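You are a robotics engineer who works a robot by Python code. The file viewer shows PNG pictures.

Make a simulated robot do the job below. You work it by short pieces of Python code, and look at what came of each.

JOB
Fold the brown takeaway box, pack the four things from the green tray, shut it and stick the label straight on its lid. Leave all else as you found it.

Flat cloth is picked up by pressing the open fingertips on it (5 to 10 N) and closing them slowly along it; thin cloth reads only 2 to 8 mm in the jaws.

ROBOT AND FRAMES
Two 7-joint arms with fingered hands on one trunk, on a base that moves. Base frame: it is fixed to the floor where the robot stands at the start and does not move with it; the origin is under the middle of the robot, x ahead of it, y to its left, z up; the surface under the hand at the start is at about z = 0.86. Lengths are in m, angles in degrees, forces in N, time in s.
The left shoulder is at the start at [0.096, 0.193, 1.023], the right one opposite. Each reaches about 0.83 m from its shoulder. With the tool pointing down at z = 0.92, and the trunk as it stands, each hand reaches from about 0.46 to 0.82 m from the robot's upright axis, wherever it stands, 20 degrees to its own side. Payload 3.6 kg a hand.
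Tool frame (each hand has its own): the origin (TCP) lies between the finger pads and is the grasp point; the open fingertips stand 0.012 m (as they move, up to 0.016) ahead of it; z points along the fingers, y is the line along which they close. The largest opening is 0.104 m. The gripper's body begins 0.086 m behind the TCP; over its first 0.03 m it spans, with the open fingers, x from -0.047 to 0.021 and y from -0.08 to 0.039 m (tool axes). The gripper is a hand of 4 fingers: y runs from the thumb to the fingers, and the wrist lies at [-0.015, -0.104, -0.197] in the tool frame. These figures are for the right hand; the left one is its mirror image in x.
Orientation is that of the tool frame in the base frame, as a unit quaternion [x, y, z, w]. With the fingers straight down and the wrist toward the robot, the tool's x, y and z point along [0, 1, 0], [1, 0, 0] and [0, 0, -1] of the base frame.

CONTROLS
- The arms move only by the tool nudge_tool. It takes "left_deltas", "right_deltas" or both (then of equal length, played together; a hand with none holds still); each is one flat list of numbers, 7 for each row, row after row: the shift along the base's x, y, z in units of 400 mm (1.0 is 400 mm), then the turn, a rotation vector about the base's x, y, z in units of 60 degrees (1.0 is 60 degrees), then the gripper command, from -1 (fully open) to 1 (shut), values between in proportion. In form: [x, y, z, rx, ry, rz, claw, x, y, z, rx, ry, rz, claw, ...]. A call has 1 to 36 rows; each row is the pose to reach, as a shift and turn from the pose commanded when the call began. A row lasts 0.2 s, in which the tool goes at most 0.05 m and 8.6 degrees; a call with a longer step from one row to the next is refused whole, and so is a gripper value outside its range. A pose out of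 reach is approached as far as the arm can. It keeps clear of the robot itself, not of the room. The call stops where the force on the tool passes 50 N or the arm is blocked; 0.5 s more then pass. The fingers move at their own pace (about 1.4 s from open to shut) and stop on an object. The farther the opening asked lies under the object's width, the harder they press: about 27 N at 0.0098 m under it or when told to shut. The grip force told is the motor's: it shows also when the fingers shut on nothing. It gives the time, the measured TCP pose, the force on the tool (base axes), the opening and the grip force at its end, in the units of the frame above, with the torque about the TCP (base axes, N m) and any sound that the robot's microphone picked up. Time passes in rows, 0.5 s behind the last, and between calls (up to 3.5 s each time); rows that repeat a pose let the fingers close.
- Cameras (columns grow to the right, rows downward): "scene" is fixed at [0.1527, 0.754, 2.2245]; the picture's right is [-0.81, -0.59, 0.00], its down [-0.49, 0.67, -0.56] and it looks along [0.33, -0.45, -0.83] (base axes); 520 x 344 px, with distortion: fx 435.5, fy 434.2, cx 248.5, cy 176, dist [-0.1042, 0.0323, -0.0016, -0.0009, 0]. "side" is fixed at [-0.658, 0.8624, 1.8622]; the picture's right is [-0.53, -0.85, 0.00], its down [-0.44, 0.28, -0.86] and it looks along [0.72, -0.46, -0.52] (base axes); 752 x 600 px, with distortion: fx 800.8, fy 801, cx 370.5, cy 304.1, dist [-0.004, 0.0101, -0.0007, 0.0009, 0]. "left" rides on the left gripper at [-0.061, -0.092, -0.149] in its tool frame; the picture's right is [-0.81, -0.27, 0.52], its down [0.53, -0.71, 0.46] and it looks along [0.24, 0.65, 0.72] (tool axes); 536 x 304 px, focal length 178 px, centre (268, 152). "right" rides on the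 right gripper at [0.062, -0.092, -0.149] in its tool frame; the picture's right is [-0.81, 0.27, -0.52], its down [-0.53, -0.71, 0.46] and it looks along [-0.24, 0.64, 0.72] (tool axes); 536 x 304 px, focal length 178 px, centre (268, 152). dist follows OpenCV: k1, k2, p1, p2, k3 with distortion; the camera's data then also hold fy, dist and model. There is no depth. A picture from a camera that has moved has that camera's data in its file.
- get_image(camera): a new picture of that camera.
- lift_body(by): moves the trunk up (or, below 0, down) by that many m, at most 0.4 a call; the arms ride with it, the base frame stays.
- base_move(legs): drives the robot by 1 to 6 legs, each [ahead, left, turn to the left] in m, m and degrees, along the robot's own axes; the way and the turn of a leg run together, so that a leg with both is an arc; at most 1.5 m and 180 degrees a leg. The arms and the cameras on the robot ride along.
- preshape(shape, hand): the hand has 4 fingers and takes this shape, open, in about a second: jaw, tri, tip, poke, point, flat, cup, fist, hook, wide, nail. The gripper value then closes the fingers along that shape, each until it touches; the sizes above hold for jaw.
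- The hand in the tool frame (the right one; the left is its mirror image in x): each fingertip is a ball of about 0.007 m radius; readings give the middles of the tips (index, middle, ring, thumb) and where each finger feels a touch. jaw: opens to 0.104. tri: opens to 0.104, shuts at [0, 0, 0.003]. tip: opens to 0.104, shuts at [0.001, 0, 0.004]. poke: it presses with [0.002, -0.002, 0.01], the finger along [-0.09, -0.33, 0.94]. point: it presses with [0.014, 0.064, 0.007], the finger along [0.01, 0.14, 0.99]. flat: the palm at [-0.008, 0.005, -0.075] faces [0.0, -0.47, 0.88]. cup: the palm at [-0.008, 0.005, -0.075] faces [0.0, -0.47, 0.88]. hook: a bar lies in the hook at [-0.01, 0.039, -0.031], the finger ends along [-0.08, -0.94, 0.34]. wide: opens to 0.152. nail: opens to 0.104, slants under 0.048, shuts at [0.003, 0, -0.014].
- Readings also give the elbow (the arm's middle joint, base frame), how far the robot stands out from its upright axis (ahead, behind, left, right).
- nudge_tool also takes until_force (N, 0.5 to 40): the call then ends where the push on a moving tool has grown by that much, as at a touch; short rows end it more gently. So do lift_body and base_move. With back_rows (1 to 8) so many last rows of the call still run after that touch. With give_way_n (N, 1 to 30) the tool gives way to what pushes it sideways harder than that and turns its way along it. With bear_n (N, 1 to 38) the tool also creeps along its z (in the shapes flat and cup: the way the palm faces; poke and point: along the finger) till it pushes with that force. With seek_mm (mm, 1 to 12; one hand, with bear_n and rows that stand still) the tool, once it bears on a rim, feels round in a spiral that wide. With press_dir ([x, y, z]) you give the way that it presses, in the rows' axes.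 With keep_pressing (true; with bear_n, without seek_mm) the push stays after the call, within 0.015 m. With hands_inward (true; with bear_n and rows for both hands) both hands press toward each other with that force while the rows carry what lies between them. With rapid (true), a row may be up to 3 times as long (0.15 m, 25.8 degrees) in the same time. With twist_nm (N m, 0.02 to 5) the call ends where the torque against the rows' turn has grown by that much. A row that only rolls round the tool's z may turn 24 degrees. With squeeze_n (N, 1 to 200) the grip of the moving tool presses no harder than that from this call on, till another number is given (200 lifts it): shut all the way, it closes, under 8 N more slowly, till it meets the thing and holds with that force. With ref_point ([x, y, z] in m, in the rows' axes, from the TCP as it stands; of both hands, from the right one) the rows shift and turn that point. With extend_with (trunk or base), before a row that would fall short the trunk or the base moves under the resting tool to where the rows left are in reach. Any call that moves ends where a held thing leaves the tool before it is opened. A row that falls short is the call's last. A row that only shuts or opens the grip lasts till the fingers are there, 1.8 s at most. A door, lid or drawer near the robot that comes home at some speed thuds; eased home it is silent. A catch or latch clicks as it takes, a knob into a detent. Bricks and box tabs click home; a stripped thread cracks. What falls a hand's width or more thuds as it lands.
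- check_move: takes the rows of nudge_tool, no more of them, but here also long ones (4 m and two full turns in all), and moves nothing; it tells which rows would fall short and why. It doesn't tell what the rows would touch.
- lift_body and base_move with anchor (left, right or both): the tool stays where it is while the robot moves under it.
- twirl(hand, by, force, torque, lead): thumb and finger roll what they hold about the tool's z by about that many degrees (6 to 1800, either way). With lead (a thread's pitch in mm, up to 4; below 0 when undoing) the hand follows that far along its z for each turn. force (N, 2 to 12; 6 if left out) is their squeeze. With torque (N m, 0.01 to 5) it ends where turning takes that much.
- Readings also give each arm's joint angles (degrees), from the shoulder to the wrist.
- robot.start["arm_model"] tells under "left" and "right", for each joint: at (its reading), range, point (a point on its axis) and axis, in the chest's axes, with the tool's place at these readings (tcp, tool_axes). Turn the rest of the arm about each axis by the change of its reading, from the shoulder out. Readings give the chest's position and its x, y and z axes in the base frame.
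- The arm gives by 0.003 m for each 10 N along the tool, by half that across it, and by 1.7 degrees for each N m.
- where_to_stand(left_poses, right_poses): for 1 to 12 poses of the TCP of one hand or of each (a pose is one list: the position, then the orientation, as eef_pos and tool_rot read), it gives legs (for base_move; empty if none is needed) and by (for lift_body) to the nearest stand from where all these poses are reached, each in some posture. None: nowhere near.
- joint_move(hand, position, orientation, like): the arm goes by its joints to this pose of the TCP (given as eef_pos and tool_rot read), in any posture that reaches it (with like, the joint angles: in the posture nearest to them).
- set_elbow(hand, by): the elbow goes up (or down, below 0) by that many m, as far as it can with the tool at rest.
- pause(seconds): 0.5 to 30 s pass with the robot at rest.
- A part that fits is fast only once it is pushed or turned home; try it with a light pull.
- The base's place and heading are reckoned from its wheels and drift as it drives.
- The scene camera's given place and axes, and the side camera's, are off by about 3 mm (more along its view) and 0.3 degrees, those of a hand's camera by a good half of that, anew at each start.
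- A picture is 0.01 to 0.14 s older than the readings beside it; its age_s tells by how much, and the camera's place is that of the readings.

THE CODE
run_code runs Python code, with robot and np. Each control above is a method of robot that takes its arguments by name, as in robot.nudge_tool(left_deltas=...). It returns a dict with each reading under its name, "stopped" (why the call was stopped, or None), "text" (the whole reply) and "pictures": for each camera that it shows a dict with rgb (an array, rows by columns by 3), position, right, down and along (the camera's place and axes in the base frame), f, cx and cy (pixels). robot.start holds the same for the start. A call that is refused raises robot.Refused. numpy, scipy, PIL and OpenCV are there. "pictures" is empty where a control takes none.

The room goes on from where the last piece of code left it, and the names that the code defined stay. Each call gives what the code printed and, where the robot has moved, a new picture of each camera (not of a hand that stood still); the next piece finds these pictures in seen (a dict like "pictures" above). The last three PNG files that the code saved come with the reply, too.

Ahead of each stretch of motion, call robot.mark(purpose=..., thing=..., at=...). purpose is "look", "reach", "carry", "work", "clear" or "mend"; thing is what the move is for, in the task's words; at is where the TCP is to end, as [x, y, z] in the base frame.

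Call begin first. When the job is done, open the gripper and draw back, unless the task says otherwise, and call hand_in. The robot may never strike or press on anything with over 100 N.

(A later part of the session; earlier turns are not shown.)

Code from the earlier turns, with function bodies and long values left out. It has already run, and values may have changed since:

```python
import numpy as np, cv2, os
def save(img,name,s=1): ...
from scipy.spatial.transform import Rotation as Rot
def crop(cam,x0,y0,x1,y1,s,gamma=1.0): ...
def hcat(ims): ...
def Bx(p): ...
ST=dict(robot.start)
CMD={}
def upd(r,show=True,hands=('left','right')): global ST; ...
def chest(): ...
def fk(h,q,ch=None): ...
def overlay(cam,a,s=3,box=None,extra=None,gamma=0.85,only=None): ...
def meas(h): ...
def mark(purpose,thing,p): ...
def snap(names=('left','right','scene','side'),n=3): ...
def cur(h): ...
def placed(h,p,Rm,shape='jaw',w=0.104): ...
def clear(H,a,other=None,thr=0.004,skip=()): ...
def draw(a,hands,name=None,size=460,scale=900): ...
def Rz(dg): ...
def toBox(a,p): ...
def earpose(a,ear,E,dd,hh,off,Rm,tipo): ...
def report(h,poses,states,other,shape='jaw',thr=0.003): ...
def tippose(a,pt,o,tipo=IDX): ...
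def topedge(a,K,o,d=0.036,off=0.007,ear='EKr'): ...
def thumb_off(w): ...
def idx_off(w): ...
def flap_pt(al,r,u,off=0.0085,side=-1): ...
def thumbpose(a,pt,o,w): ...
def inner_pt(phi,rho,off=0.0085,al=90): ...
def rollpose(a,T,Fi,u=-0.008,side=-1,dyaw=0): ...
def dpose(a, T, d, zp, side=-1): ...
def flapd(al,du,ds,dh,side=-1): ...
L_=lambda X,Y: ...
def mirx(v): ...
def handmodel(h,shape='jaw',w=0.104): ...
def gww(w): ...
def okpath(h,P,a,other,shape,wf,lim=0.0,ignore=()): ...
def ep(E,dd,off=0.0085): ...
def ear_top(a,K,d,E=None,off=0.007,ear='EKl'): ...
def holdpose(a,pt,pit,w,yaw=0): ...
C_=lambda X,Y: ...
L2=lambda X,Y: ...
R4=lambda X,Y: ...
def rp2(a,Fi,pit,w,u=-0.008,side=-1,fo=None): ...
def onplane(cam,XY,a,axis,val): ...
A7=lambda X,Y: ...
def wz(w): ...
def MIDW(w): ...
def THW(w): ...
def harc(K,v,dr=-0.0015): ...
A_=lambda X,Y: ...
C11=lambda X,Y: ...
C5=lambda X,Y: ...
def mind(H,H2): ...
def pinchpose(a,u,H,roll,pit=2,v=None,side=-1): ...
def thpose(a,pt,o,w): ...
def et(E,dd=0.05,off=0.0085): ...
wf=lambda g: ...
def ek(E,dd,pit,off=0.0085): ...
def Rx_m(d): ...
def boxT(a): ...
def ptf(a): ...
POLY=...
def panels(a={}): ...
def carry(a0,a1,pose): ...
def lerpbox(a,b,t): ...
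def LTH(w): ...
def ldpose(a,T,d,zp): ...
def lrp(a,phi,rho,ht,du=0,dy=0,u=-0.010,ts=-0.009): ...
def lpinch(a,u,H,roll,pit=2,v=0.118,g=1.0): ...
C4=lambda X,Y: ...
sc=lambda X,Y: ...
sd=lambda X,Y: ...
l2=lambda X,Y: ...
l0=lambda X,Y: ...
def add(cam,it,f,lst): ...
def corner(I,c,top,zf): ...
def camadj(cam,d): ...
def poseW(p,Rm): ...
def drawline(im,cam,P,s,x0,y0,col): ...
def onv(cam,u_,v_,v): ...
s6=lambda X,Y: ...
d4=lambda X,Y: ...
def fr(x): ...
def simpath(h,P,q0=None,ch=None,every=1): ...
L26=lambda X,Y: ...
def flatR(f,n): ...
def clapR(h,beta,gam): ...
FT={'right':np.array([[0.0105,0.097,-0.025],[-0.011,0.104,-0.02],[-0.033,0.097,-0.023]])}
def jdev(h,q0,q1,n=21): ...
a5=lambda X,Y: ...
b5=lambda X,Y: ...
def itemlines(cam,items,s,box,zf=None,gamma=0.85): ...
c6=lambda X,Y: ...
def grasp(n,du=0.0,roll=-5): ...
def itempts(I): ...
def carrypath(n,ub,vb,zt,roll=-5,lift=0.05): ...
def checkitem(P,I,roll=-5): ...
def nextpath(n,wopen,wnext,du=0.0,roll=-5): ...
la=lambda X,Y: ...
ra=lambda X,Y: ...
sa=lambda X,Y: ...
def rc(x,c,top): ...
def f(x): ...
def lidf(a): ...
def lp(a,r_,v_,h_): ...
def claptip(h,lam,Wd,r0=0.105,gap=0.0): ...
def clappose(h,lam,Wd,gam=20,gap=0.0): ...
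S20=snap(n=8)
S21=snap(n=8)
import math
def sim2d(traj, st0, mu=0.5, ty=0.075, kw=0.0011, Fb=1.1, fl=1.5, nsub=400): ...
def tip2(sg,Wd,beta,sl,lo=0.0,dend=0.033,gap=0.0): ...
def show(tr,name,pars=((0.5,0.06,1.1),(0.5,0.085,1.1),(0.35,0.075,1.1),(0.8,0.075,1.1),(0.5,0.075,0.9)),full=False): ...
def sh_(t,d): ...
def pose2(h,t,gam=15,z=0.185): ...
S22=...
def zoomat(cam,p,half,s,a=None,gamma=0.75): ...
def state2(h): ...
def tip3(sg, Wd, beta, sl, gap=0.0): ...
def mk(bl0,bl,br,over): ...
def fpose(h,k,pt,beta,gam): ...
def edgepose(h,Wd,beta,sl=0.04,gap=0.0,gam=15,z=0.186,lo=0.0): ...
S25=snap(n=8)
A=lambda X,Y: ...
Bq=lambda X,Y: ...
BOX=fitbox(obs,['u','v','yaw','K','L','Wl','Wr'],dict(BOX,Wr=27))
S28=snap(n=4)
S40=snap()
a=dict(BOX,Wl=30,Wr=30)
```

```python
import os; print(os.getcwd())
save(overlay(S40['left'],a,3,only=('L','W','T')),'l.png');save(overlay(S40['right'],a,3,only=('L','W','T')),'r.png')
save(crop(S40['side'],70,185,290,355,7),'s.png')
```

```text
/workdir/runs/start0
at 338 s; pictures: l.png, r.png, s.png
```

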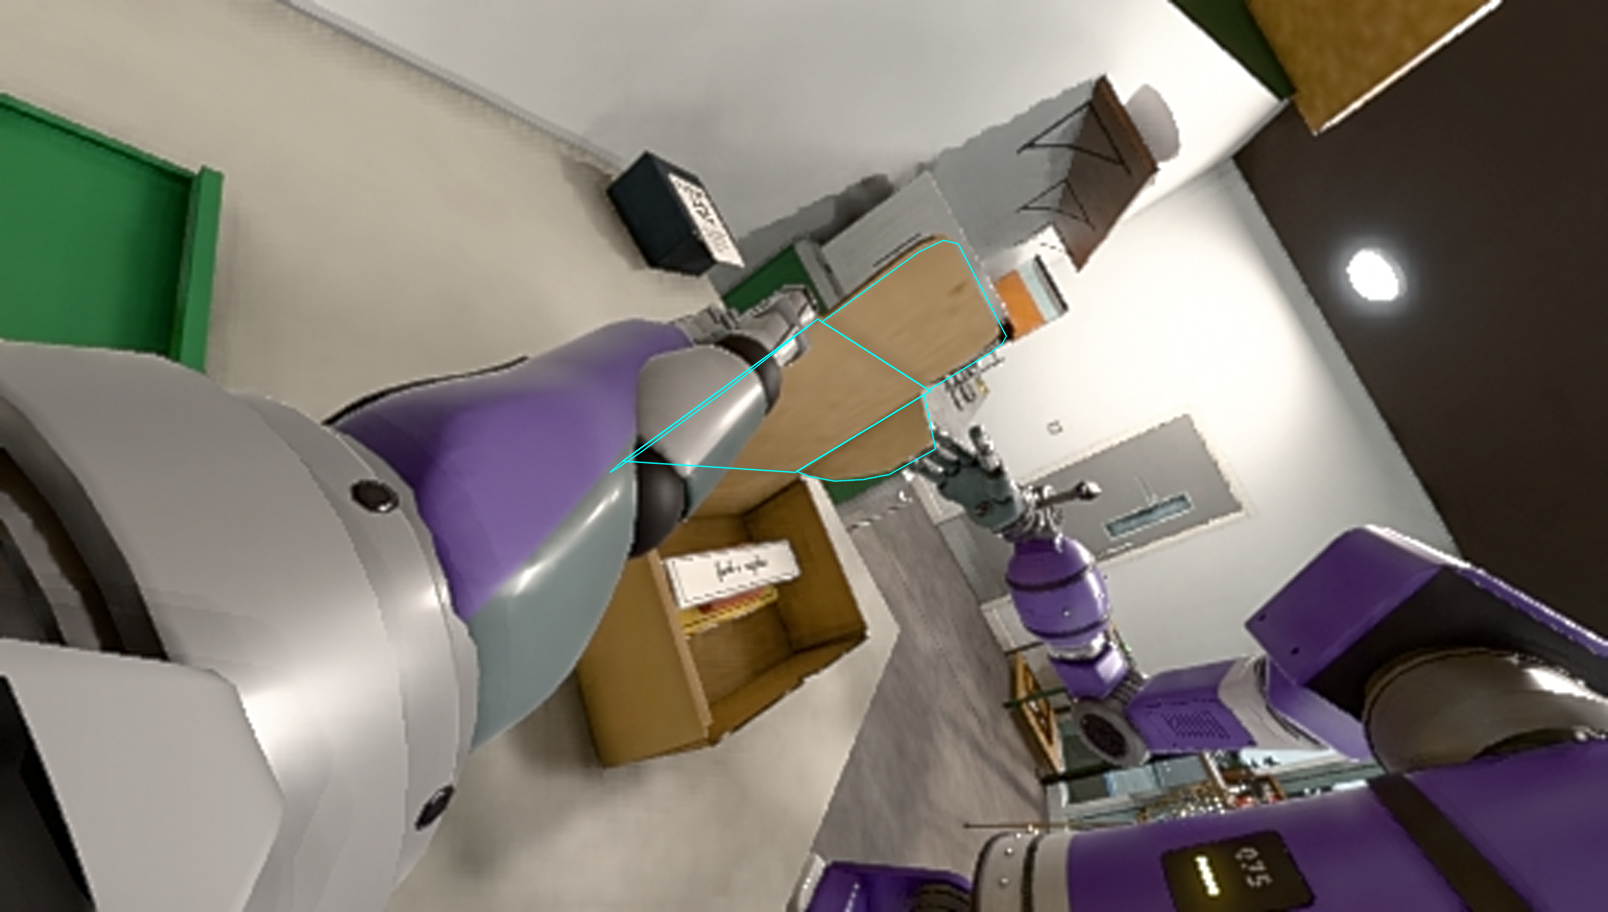

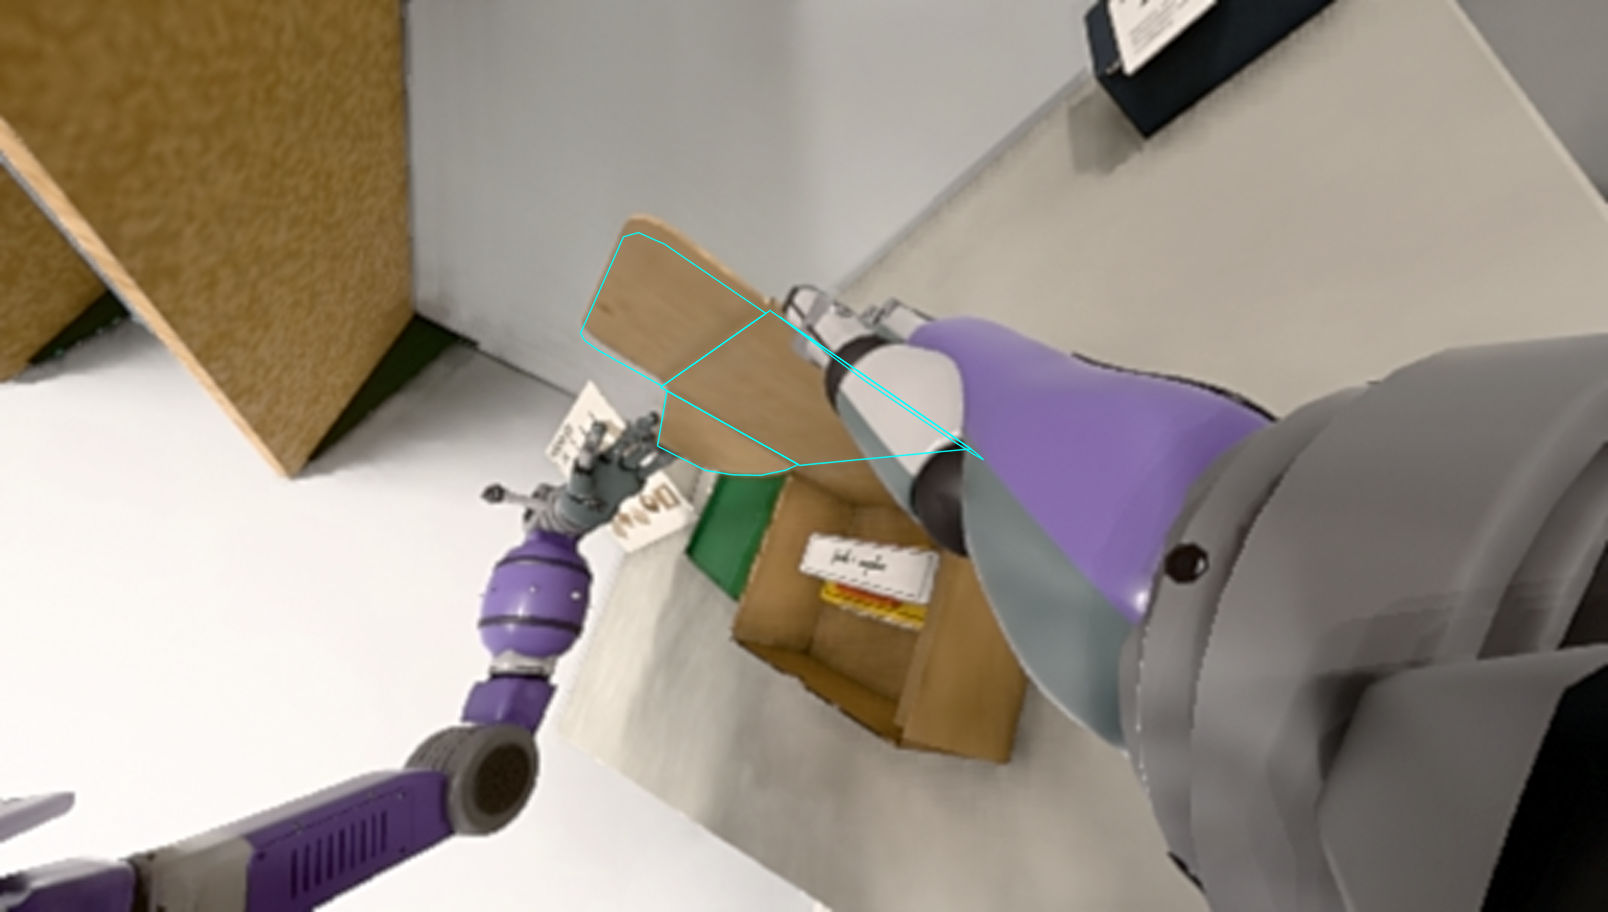

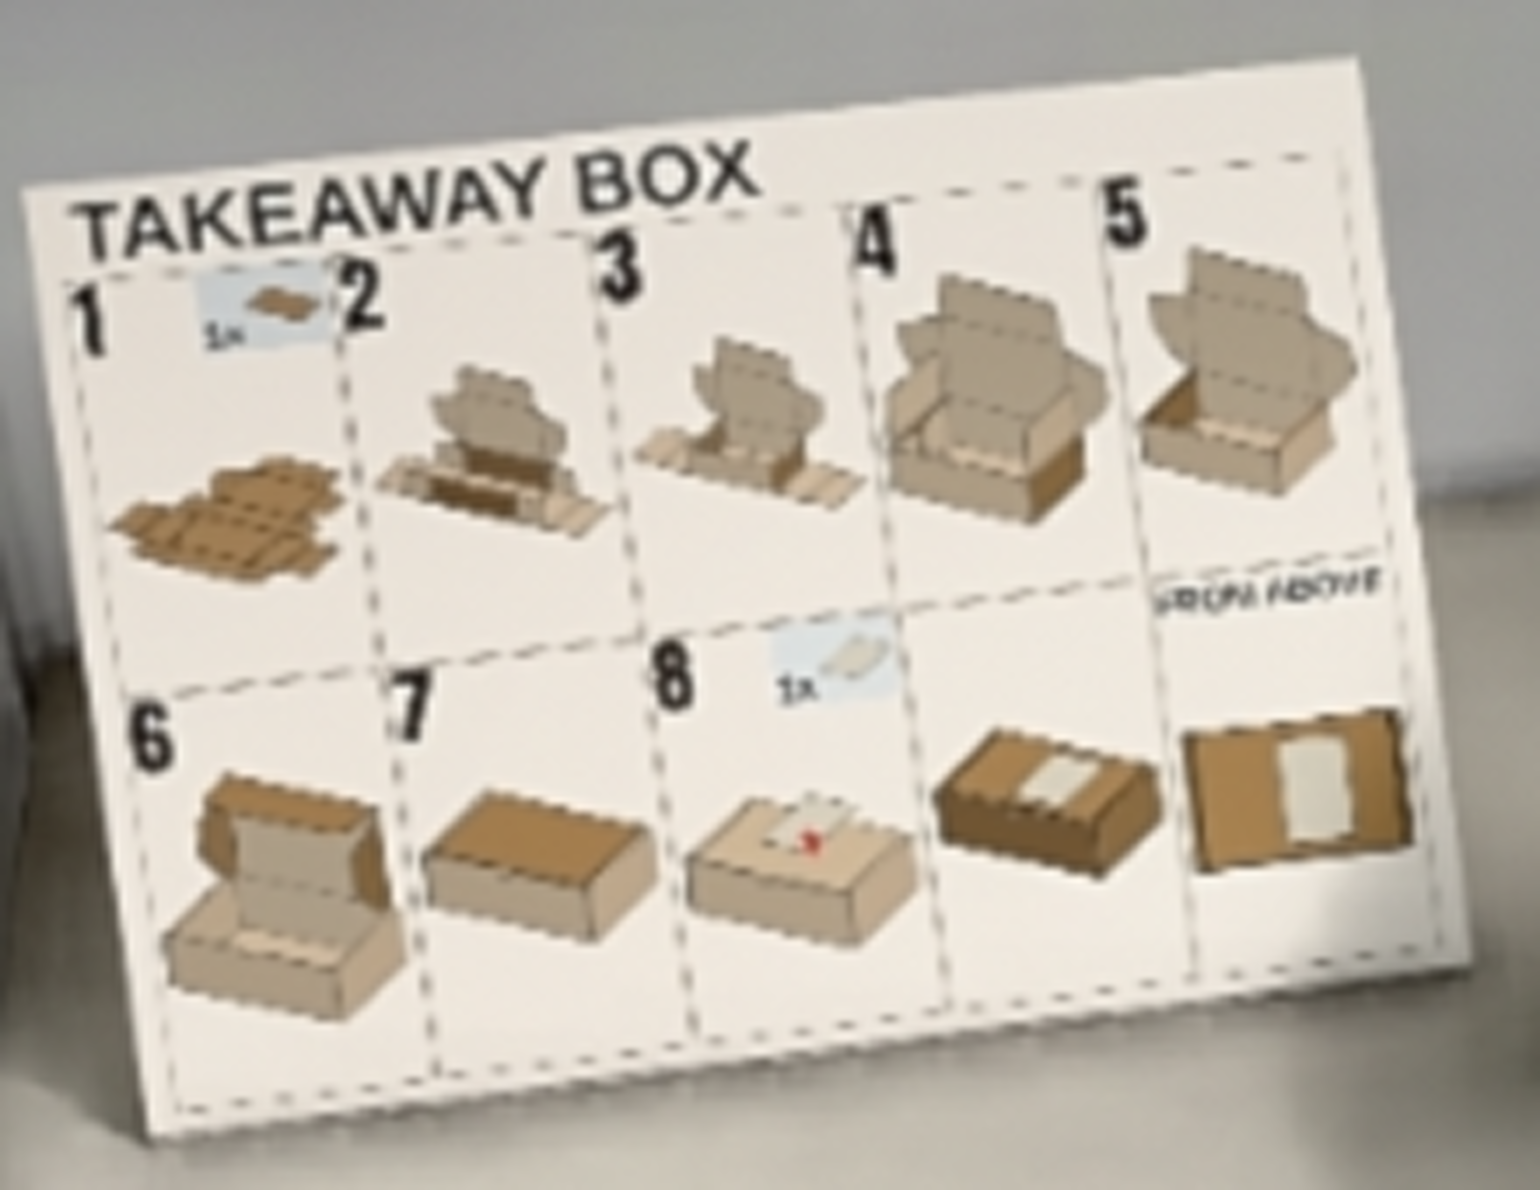

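```python
BOX.update(Wl=30,Wr=30,T=0)
def lidA(phi,Wd=None,T=None,a0=None):
    a=dict(a0 or BOX);a['L']=180-phi-a['K']
    if Wd is not None: a['Wl']=a['Wr']=Wd
    if T is not None: a['T']=T
    return a
def padpose(h,a,r_,d_,beta,gam,press=0.0):
    sg=1 if h=='left' else -1;w=math.radians(a['Wl' if h=='left' else 'Wr']);rho=0.0085-press
    c=lp(a,r_,sg*(0.11+d_*math.cos(w)+rho*math.sin(w)),-d_*math.sin(w)+rho*math.cos(w))
    Rm=Rz(a['yaw']-BOX['yaw'])@clapR(h,beta,gam)
    return c-Rm@FT[h][1],Rm,-1
phi0=180-BOX['K']-BOX['L'];print('phi0',phi0)
for h in ('left','right'):
    p,Rm=cur(h);t=p+Rm@FT[h][1];o,er,ev,eh=lidf(BOX);q=t-o;print(h,'tip r,v,h',q@er,q@ev,q@eh)
def seq(h,b1=27,g1=12):
    r_=0.108 if h=='left' else 0.102;P=[]
    for Wd in np.linspace(30,97,8):
        t=(Wd-30)/67;P.append(padpose(h,lidA(phi0,Wd),r_,0.045,54+(b1-54)*t,10+(g1-10)*t))
    for ph in np.linspace(phi0,42,7)[1:]: P.append(padpose(h,lidA(ph,97),r_,0.045,b1,g1))
    return P
cp,cR=chest()
bx,by,bh=ST['robot x, y, heading'];b0=np.array([bx,by,0]);print('base B',Bx(b0+[0,0,0.86]))
def chmove(ah,le,tu):
    Rt=Rot.from_euler('z',tu,degrees=True).as_matrix();d=Rot.from_euler('z',bh,degrees=True).as_matrix()@np.array([ah,le,0])
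    return b0+d+Rt@(cp-b0),Rt@cR
def wd(h,P,ch):
    _,_,pts=fk(h,ST[h+'_joint angles'],ch);sh=Bx(pts[1]);s=1 if h=='left' else -1
    return np.array([np.linalg.norm(p+Rm@np.array([s*0.015,-0.104,-0.197])-sh) for p,Rm,g in P]).round(2)
for mv in [(0,0,0),(-0.05,0.05,-8),(-0.07,0.04,-12),(-0.07,0.08,-12),(-0.07,0.0,-15),(-0.05,0.1,-15),(-0.09,0.06,-15)]:
    ch=chmove(*mv);print(mv)
    for h in ('left','right'): print('  ',h,wd(h,[(*cur(h),-1)]+seq(h),ch))
```

```text
phi0 92.07900874340602
left tip r,v,h 0.1073538378890326 0.15945686712690288 -0.011065091655729675
right tip r,v,h 0.10738301889167366 -0.1600808696863968 -0.010261240085135606
base B [-0.348  0.029  0.86 ]
(0, 0, 0)
   left [0.5  0.5  0.48 0.46 0.43 0.41 0.39 0.37 0.35 0.34 0.34 0.34 0.35 0.35 0.36]
   right [0.34 0.34 0.32 0.3  0.29 0.27 0.25 0.24 0.23 0.24 0.24 0.25 0.26 0.27 0.28]
(-0.05, 0.05, -8)
   left [0.5  0.51 0.48 0.46 0.43 0.41 0.39 0.37 0.35 0.34 0.34 0.34 0.34 0.35 0.36]
   right [0.41 0.42 0.4  0.37 0.35 0.33 0.32 0.3  0.29 0.28 0.28 0.28 0.29 0.3  0.31]
(-0.07, 0.04, -12)
   left [0.51 0.52 0.49 0.47 0.44 0.42 0.4  0.38 0.36 0.35 0.35 0.35 0.35 0.36 0.37]
   right [0.43 0.44 0.41 0.39 0.37 0.35 0.33 0.32 0.31 0.3  0.3  0.3  0.3  0.31 0.32]
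(-0.07, 0.08, -12)
   left [0.5  0.5  0.48 0.46 0.43 0.41 0.39 0.37 0.35 0.34 0.34 0.34 0.34 0.35 0.35]
   right [0.45 0.46 0.44 0.41 0.39 0.37 0.35 0.33 0.32 0.31 0.31 0.31 0.31 0.32 0.33]
(-0.07, 0.0, -15)
   left [0.52 0.52 0.5  0.48 0.45 0.43 0.41 0.39 0.37 0.36 0.36 0.36 0.36 0.37 0.38]
   right [0.42 0.43 0.4  0.38 0.36 0.35 0.33 0.32 0.31 0.3  0.3  0.3  0.31 0.31 0.32]
(-0.05, 0.1, -15)
   left [0.47 0.47 0.45 0.43 0.4  0.38 0.36 0.34 0.32 0.32 0.31 0.31 0.32 0.33 0.33]
   right [0.46 0.46 0.44 0.42 0.4  0.37 0.35 0.34 0.32 0.32 0.31 0.31 0.32 0.32 0.33]
(-0.09, 0.06, -15)
   left [0.52 0.52 0.49 0.47 0.45 0.42 0.4  0.38 0.36 0.36 0.35 0.35 0.35 0.36 0.37]
   right [0.47 0.47 0.45 0.42 0.4  0.38 0.36 0.35 0.33 0.33 0.32 0.32 0.33 0.33 0.34]
at 338 s; pictures: none, as the robot has not moved
```

```python
def tuckf(a):
    Rm,t=ptf(a)['T'];return Rm@np.array([0.308,0,0])+t,Rm[:,0],Rm[:,1],-Rm[:,2]
def sideR(beta,gam,sup,a=None):
    # left hand, fingers to the right; sup=0 palm down, >0 palm toward robot
    a=a or BOX;s=math.radians(sup);b,g=np.radians([beta,gam])
    f=np.array([np.cos(b),-np.sin(b),0]);n=np.array([0,0,-1.])*math.cos(s)+np.array([-np.sin(b),-np.cos(b),0])*math.sin(s)
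    f2=f*math.cos(g)+np.array([0,0,-1.])*math.sin(g)
    return Rz(a['yaw'])@flatR(f2,n)
def tuckpose(a,d_,v_,beta,gam,sup,gap=0.0,k=2):
    o,e,ev,n=tuckf(a);Rm=sideR(beta,gam,sup,a)
    return o+e*d_+ev*v_+n*(0.0085+gap)-Rm@FT['left'][k],Rm,-1
TS=[(40,0,86,18,42),(40,20,83,17,28),(40,40,80,15,14),(40,60,77,15,4),(40,80,74,15,0),(40,100,72,15,0),(32,101,72,15,0),(24,101,72,15,0)]
PT=[tuckpose(lidA(ph,92,T),0.056,-0.035,b,g,s) for ph,T,b,g,s in TS]
Rh=padpose('right',lidA(40,97),0.102,0.045,27,12)
for (ph,T,b,g,s),P in zip(TS,PT):
    print(ph,T,toBox(BOX,P[0]+P[1]@FT['left'][2]).round(3),clear(placed('left',P[0],P[1],'flat'),lidA(ph,92,T),placed('right',Rh[0],Rh[1],'flat'),thr=0.006))
for mv in [(-0.08,0.07,-14),(-0.08,0.04,-10)]:
    ch=chmove(*mv);print(mv)
    for h in ('left','right'):
        q=simpath(h,[(*cur(h),-1)]+seq(h),ch=ch,every=3)
        if h=='left': simpath(h,PT,q0=q,ch=ch,every=2);print(wd(h,PT,ch))
ims=[draw(lidA(TS[i][0],92,TS[i][1]),[placed('left',PT[i][0],PT[i][1],'flat'),placed('right',Rh[0],Rh[1],'flat')]) for i in (0,3,7)]
save(np.vstack(ims),'c.png')
```

```text
40 0 [-0.07  -0.035  0.22 ] ['mid-T -1', 'ring-T -1']
40 20 [-0.083 -0.035  0.205] ['mid-T 1', 'ring-T -1']
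40 40 [-0.089 -0.035  0.186] ['mid-T 3', 'ring-T -1']
40 60 [-0.088 -0.035  0.167] ['mid-T 6', 'ring-T -1']
40 80 [-0.081 -0.035  0.148] ['ring-T -1']
40 100 [-0.068 -0.035  0.133] ['ring-T -0']
32 101 [-0.073 -0.035  0.112] ['ring-T 0']
24 101 [-0.076 -0.035  0.09 ] ['mid-F 3', 'ring-F 3', 'ring-T 0']
(-0.08, 0.07, -14)
0 [0.018 0.219 1.074] [ 25.  39.   0.  77. 118. -88.  11.] err 0.0 elbow [-0.23  0.45  1.08]
3 [-0.007  0.2    1.076] [ 14.  39.   5.  91. 117. -77.  17.] err 0.0 elbow [-0.27  0.46  1.07]
6 [-0.03   0.166  1.078] [  2.  32.  11. 110. 104. -64.  28.] err 0.0 elbow [-0.33  0.45  1.04]
9 [-0.053  0.142  1.072] [ -7.  27.  12. 121.  94. -56.  35.] err 0.0 elbow [-0.38  0.43  1.03]
12 [-0.09   0.151  1.038] [-15.  23.  15. 121.  96. -57.  26.] err 0.0 elbow [-0.43  0.42  1.03]
14 [-0.105  0.155  1.008] [-18.  20.  15. 118.  98. -58.  18.] err 0.0 elbow [-0.45  0.41  1.03]
0 [-0.133  0.11   1.079] [ 37.  42. -26. 114. 104. -88.  -5.] err 0.0 elbow [-0.19  0.44  1.11]
2 [-0.139  0.115  1.011] [ 25.  55. -31. 127.  91. -63. -27.] err 0.0 elbow [-0.24  0.5   1.13]
4 [-0.125  0.111  0.963] [ 17.  55. -33. 129.  75. -51. -33.] err 0.0 elbow [-0.26  0.51  1.12]
6 [-0.12   0.108  0.926] [ 16.  53. -36. 124.  71. -47. -35.] err 0.0 elbow [-0.27  0.5   1.11]
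7 [-0.123  0.108  0.905] [ 14.  52. -38. 121.  71. -45. -38.] err 0.0 elbow [-0.27  0.5   1.1 ]
[0.38 0.34 0.32 0.31 0.31 0.33 0.34 0.35]
0 [-0.074 -0.134  1.074] [ 21.  32.  -2.  92. 110. -76.  19.] err 0.0 elbow [-0.42 -0.28  1.05]
3 [-0.087 -0.105  1.07 ] [ 12.  31.  -1. 103. 105. -67.  25.] err 0.0 elbow [-0.46 -0.26  1.04]
6 [-0.09  -0.064  1.072] [  2.  27.  -1. 119.  89. -53.  38.] err 0.0 elbow [-0.5  -0.23  1.03]
9 [-0.098 -0.032  1.066] [ -4.  25.  -6. 127.  73. -43.  48.] err 0.0 elbow [-0.53 -0.21  1.02]
12 [-0.132 -0.023  1.033] [-13.  27.  -7. 127.  79. -36.  38.] err 0.0 elbow [-0.57 -0.21  1.04]
14 [-0.146 -0.019  1.004] [-16.  28.  -9. 124.  86. -33.  28.] err 0.0 elbow [-0.59 -0.21  1.04]
(-0.08, 0.04, -10)
0 [0.018 0.219 1.074] [ 32.  40.  -6.  69. 120. -91.   8.] err 0.0 elbow [-0.23  0.43  1.1 ]
3 [-0.007  0.2    1.076] [ 20.  41.  -1.  85. 120. -80.  14.] err 0.0 elbow [-0.28  0.44  1.08]
6 [-0.03   0.166  1.078] [  6.  34.   9. 105. 108. -67.  26.] err 0.0 elbow [-0.34  0.43  1.05]
9 [-0.053  0.142  1.072] [ -3.  29.  11. 117.  98. -59.  32.] err 0.0 elbow [-0.39  0.41  1.04]
12 [-0.09   0.151  1.038] [-12.  25.  15. 118. 100. -61.  24.] err 0.0 elbow [-0.43  0.4   1.03]
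14 [-0.105  0.155  1.008] [-14.  22.  15. 114. 101. -62.  17.] err 0.0 elbow [-0.45  0.39  1.03]
0 [-0.133  0.11   1.079] [ 39.  43. -28. 111. 107. -90.  -9.] err 0.0 elbow [-0.21  0.43  1.12]
2 [-0.139  0.115  1.011] [ 27.  56. -32. 124.  96. -65. -33.] err 0.0 elbow [-0.26  0.48  1.14]
4 [-0.125  0.111  0.963] [ 19.  57. -34. 126.  81. -52. -40.] err 0.0 elbow [-0.28  0.49  1.13]
6 [-0.12   0.108  0.926] [ 18.  54. -37. 122.  78. -48. -42.] err 0.0 elbow [-0.29  0.48  1.12]
7 [-0.123  0.108  0.905] [ 16.  53. -38. 119.  78. -46. -46.] err 0.0 elbow [-0.3   0.48  1.11]
[0.39 0.35 0.33 0.32 0.32 0.34 0.34 0.36]
0 [-0.074 -0.134  1.074] [ 14.  32.   1.  99. 108. -72.  22.] err 0.0 elbow [-0.43 -0.3   1.05]
3 [-0.087 -0.105  1.07 ] [  6.  30.   2. 110. 102. -63.  28.] err 0.0 elbow [-0.46 -0.28  1.04]
6 [-0.09  -0.064  1.072] [ -2.  26.  -0. 124.  84. -50.  41.] err 0.0 elbow [-0.5  -0.26  1.02]
9 [-0.098 -0.032  1.066] [ -8.  23.  -6. 131.  65. -41.  53.] err 0.0 elbow [-0.53 -0.23  1.02]
12 [-0.132 -0.023  1.033] [-16.  28. -10. 130.  70. -30.  45.] err 0.0 elbow [-0.57 -0.25  1.04]
14 [-0.146 -0.019  1.004] [-18.  32. -15. 127.  78. -21.  36.] err 0.0 elbow [-0.57 -0.27  1.05]
at 338 s; pictures: c.png
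```

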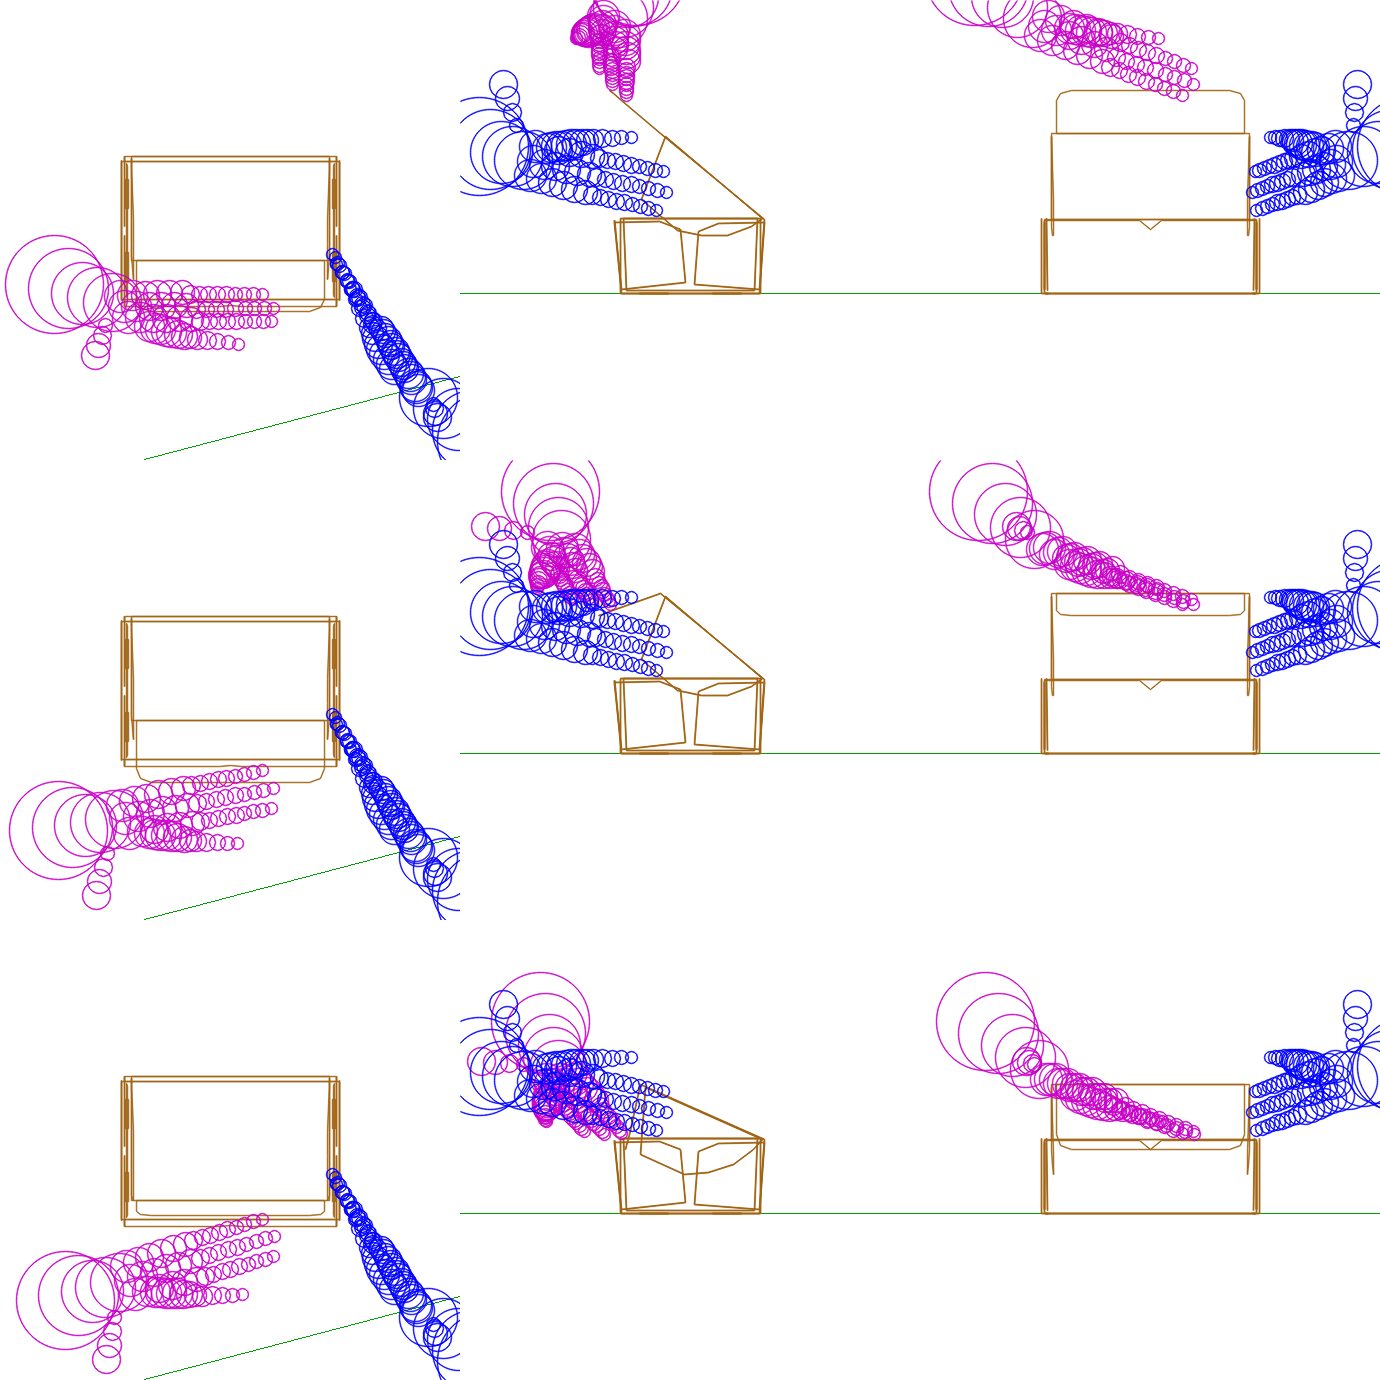

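```python
mark('reach','lid of the takeaway box',cur('right')[0])
pre={h:meas(h) for h in ('left','right')}
r=robot.base_move(legs=[[-0.09,0.06,-14]],anchor='both');upd(r)
print(r.get('robot x, y, heading'),Bx(r['chest position']))
CMD.clear()
for h in ('left','right'): print(h,(meas(h)[0]-pre[h][0]).round(4),np.degrees(Rot.from_matrix(meas(h)[1]@pre[h][1].T).as_rotvec()).round(1))
S41=snap()
a=dict(BOX)
save(overlay(S41['left'],a,3),'l.png');save(overlay(S41['right'],a,3),'r.png')
```

```text
t 341.1 stopped: None
  left B [0.0192 0.2197 1.0763] y [ 0.77 -0.62 -0.15] z [-0.63 -0.77 -0.07] F_B [-0.7 -1.2 -0.2] w 0.0002 gf 0.2 q [26.5, 34.0, 6.7, 75.8, 111.6, -93.2, 13.4]
  right B [-0.0732 -0.138   1.0684] y [ 0.97  0.14 -0.19] z [-0.16  0.98 -0.08] F_B [ 1.  -1.7  0.5] w 0.0002 gf 0.1 q [21.5, 34.8, -5.3, 90.6, 111.8, -74.1, 19.7]
[0.0468, -0.0727, -31.9] [-0.439   0.0983  1.3096]
left [ 0.0005  0.0005 -0.0002] [-0.   0.2 -0.2]
right [-0.0015 -0.0045  0.0001] [-0.5 -0.2 -0.1]
at 341 s; pictures: scene, right, side, l.png, r.png
```

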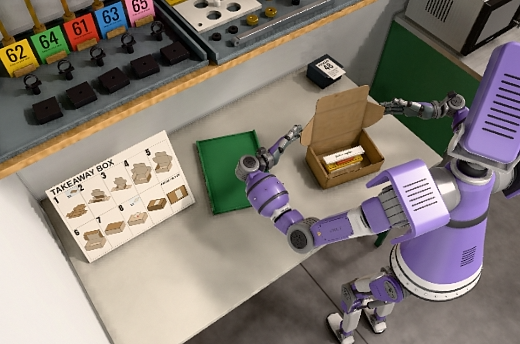

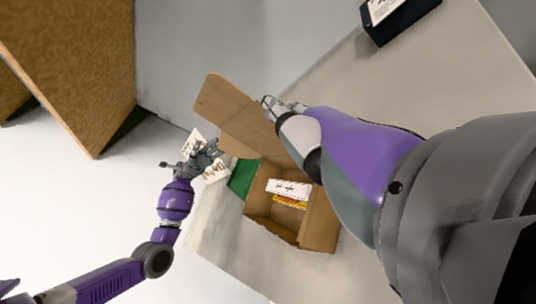

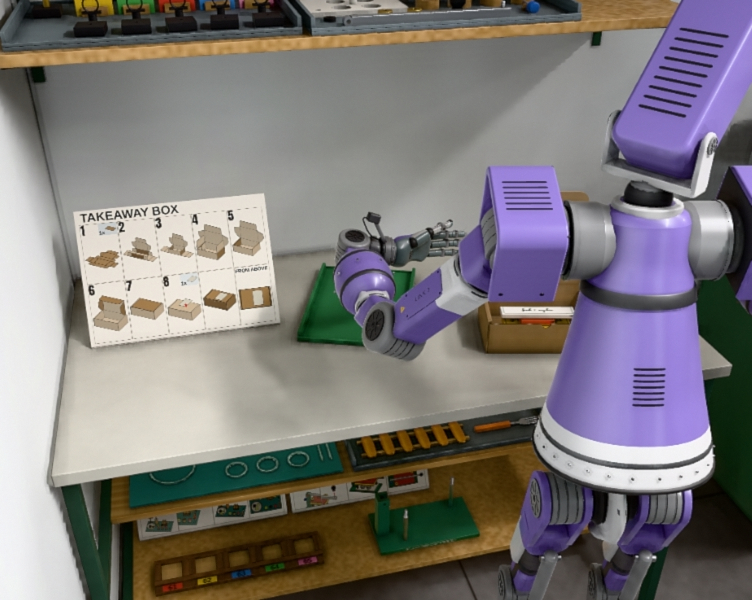

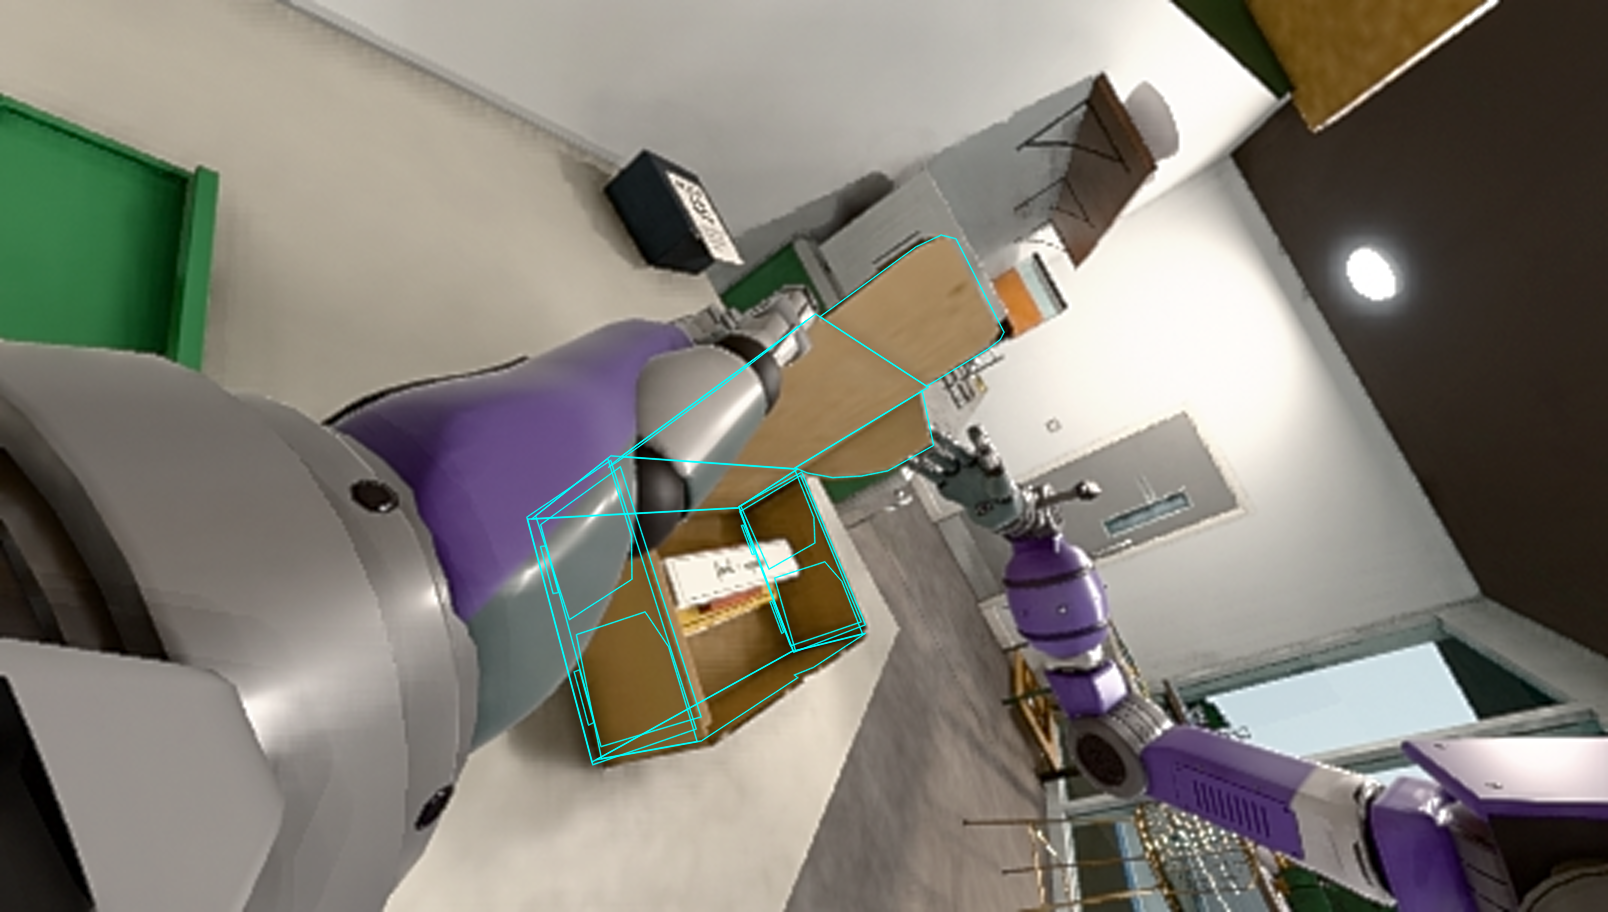

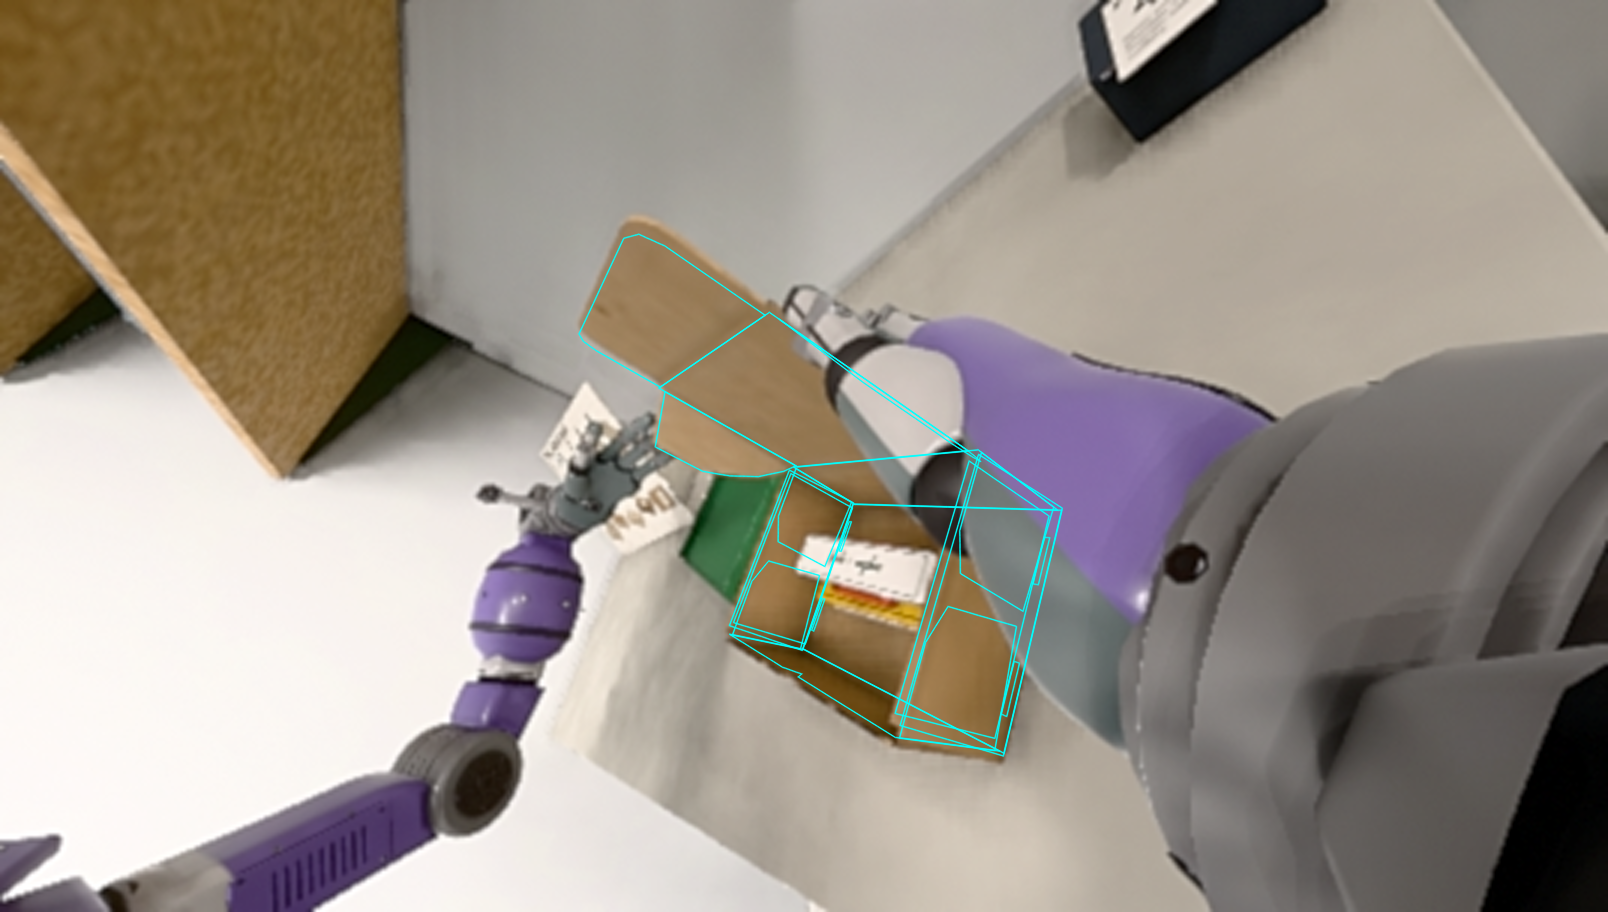

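```python
save(crop(S41['left'],180,70,345,265,7,0.7),'l.png');save(crop(S41['right'],185,62,350,262,7,0.7),'r.png')
```

```text
at 341 s; pictures: l.png, r.png
```

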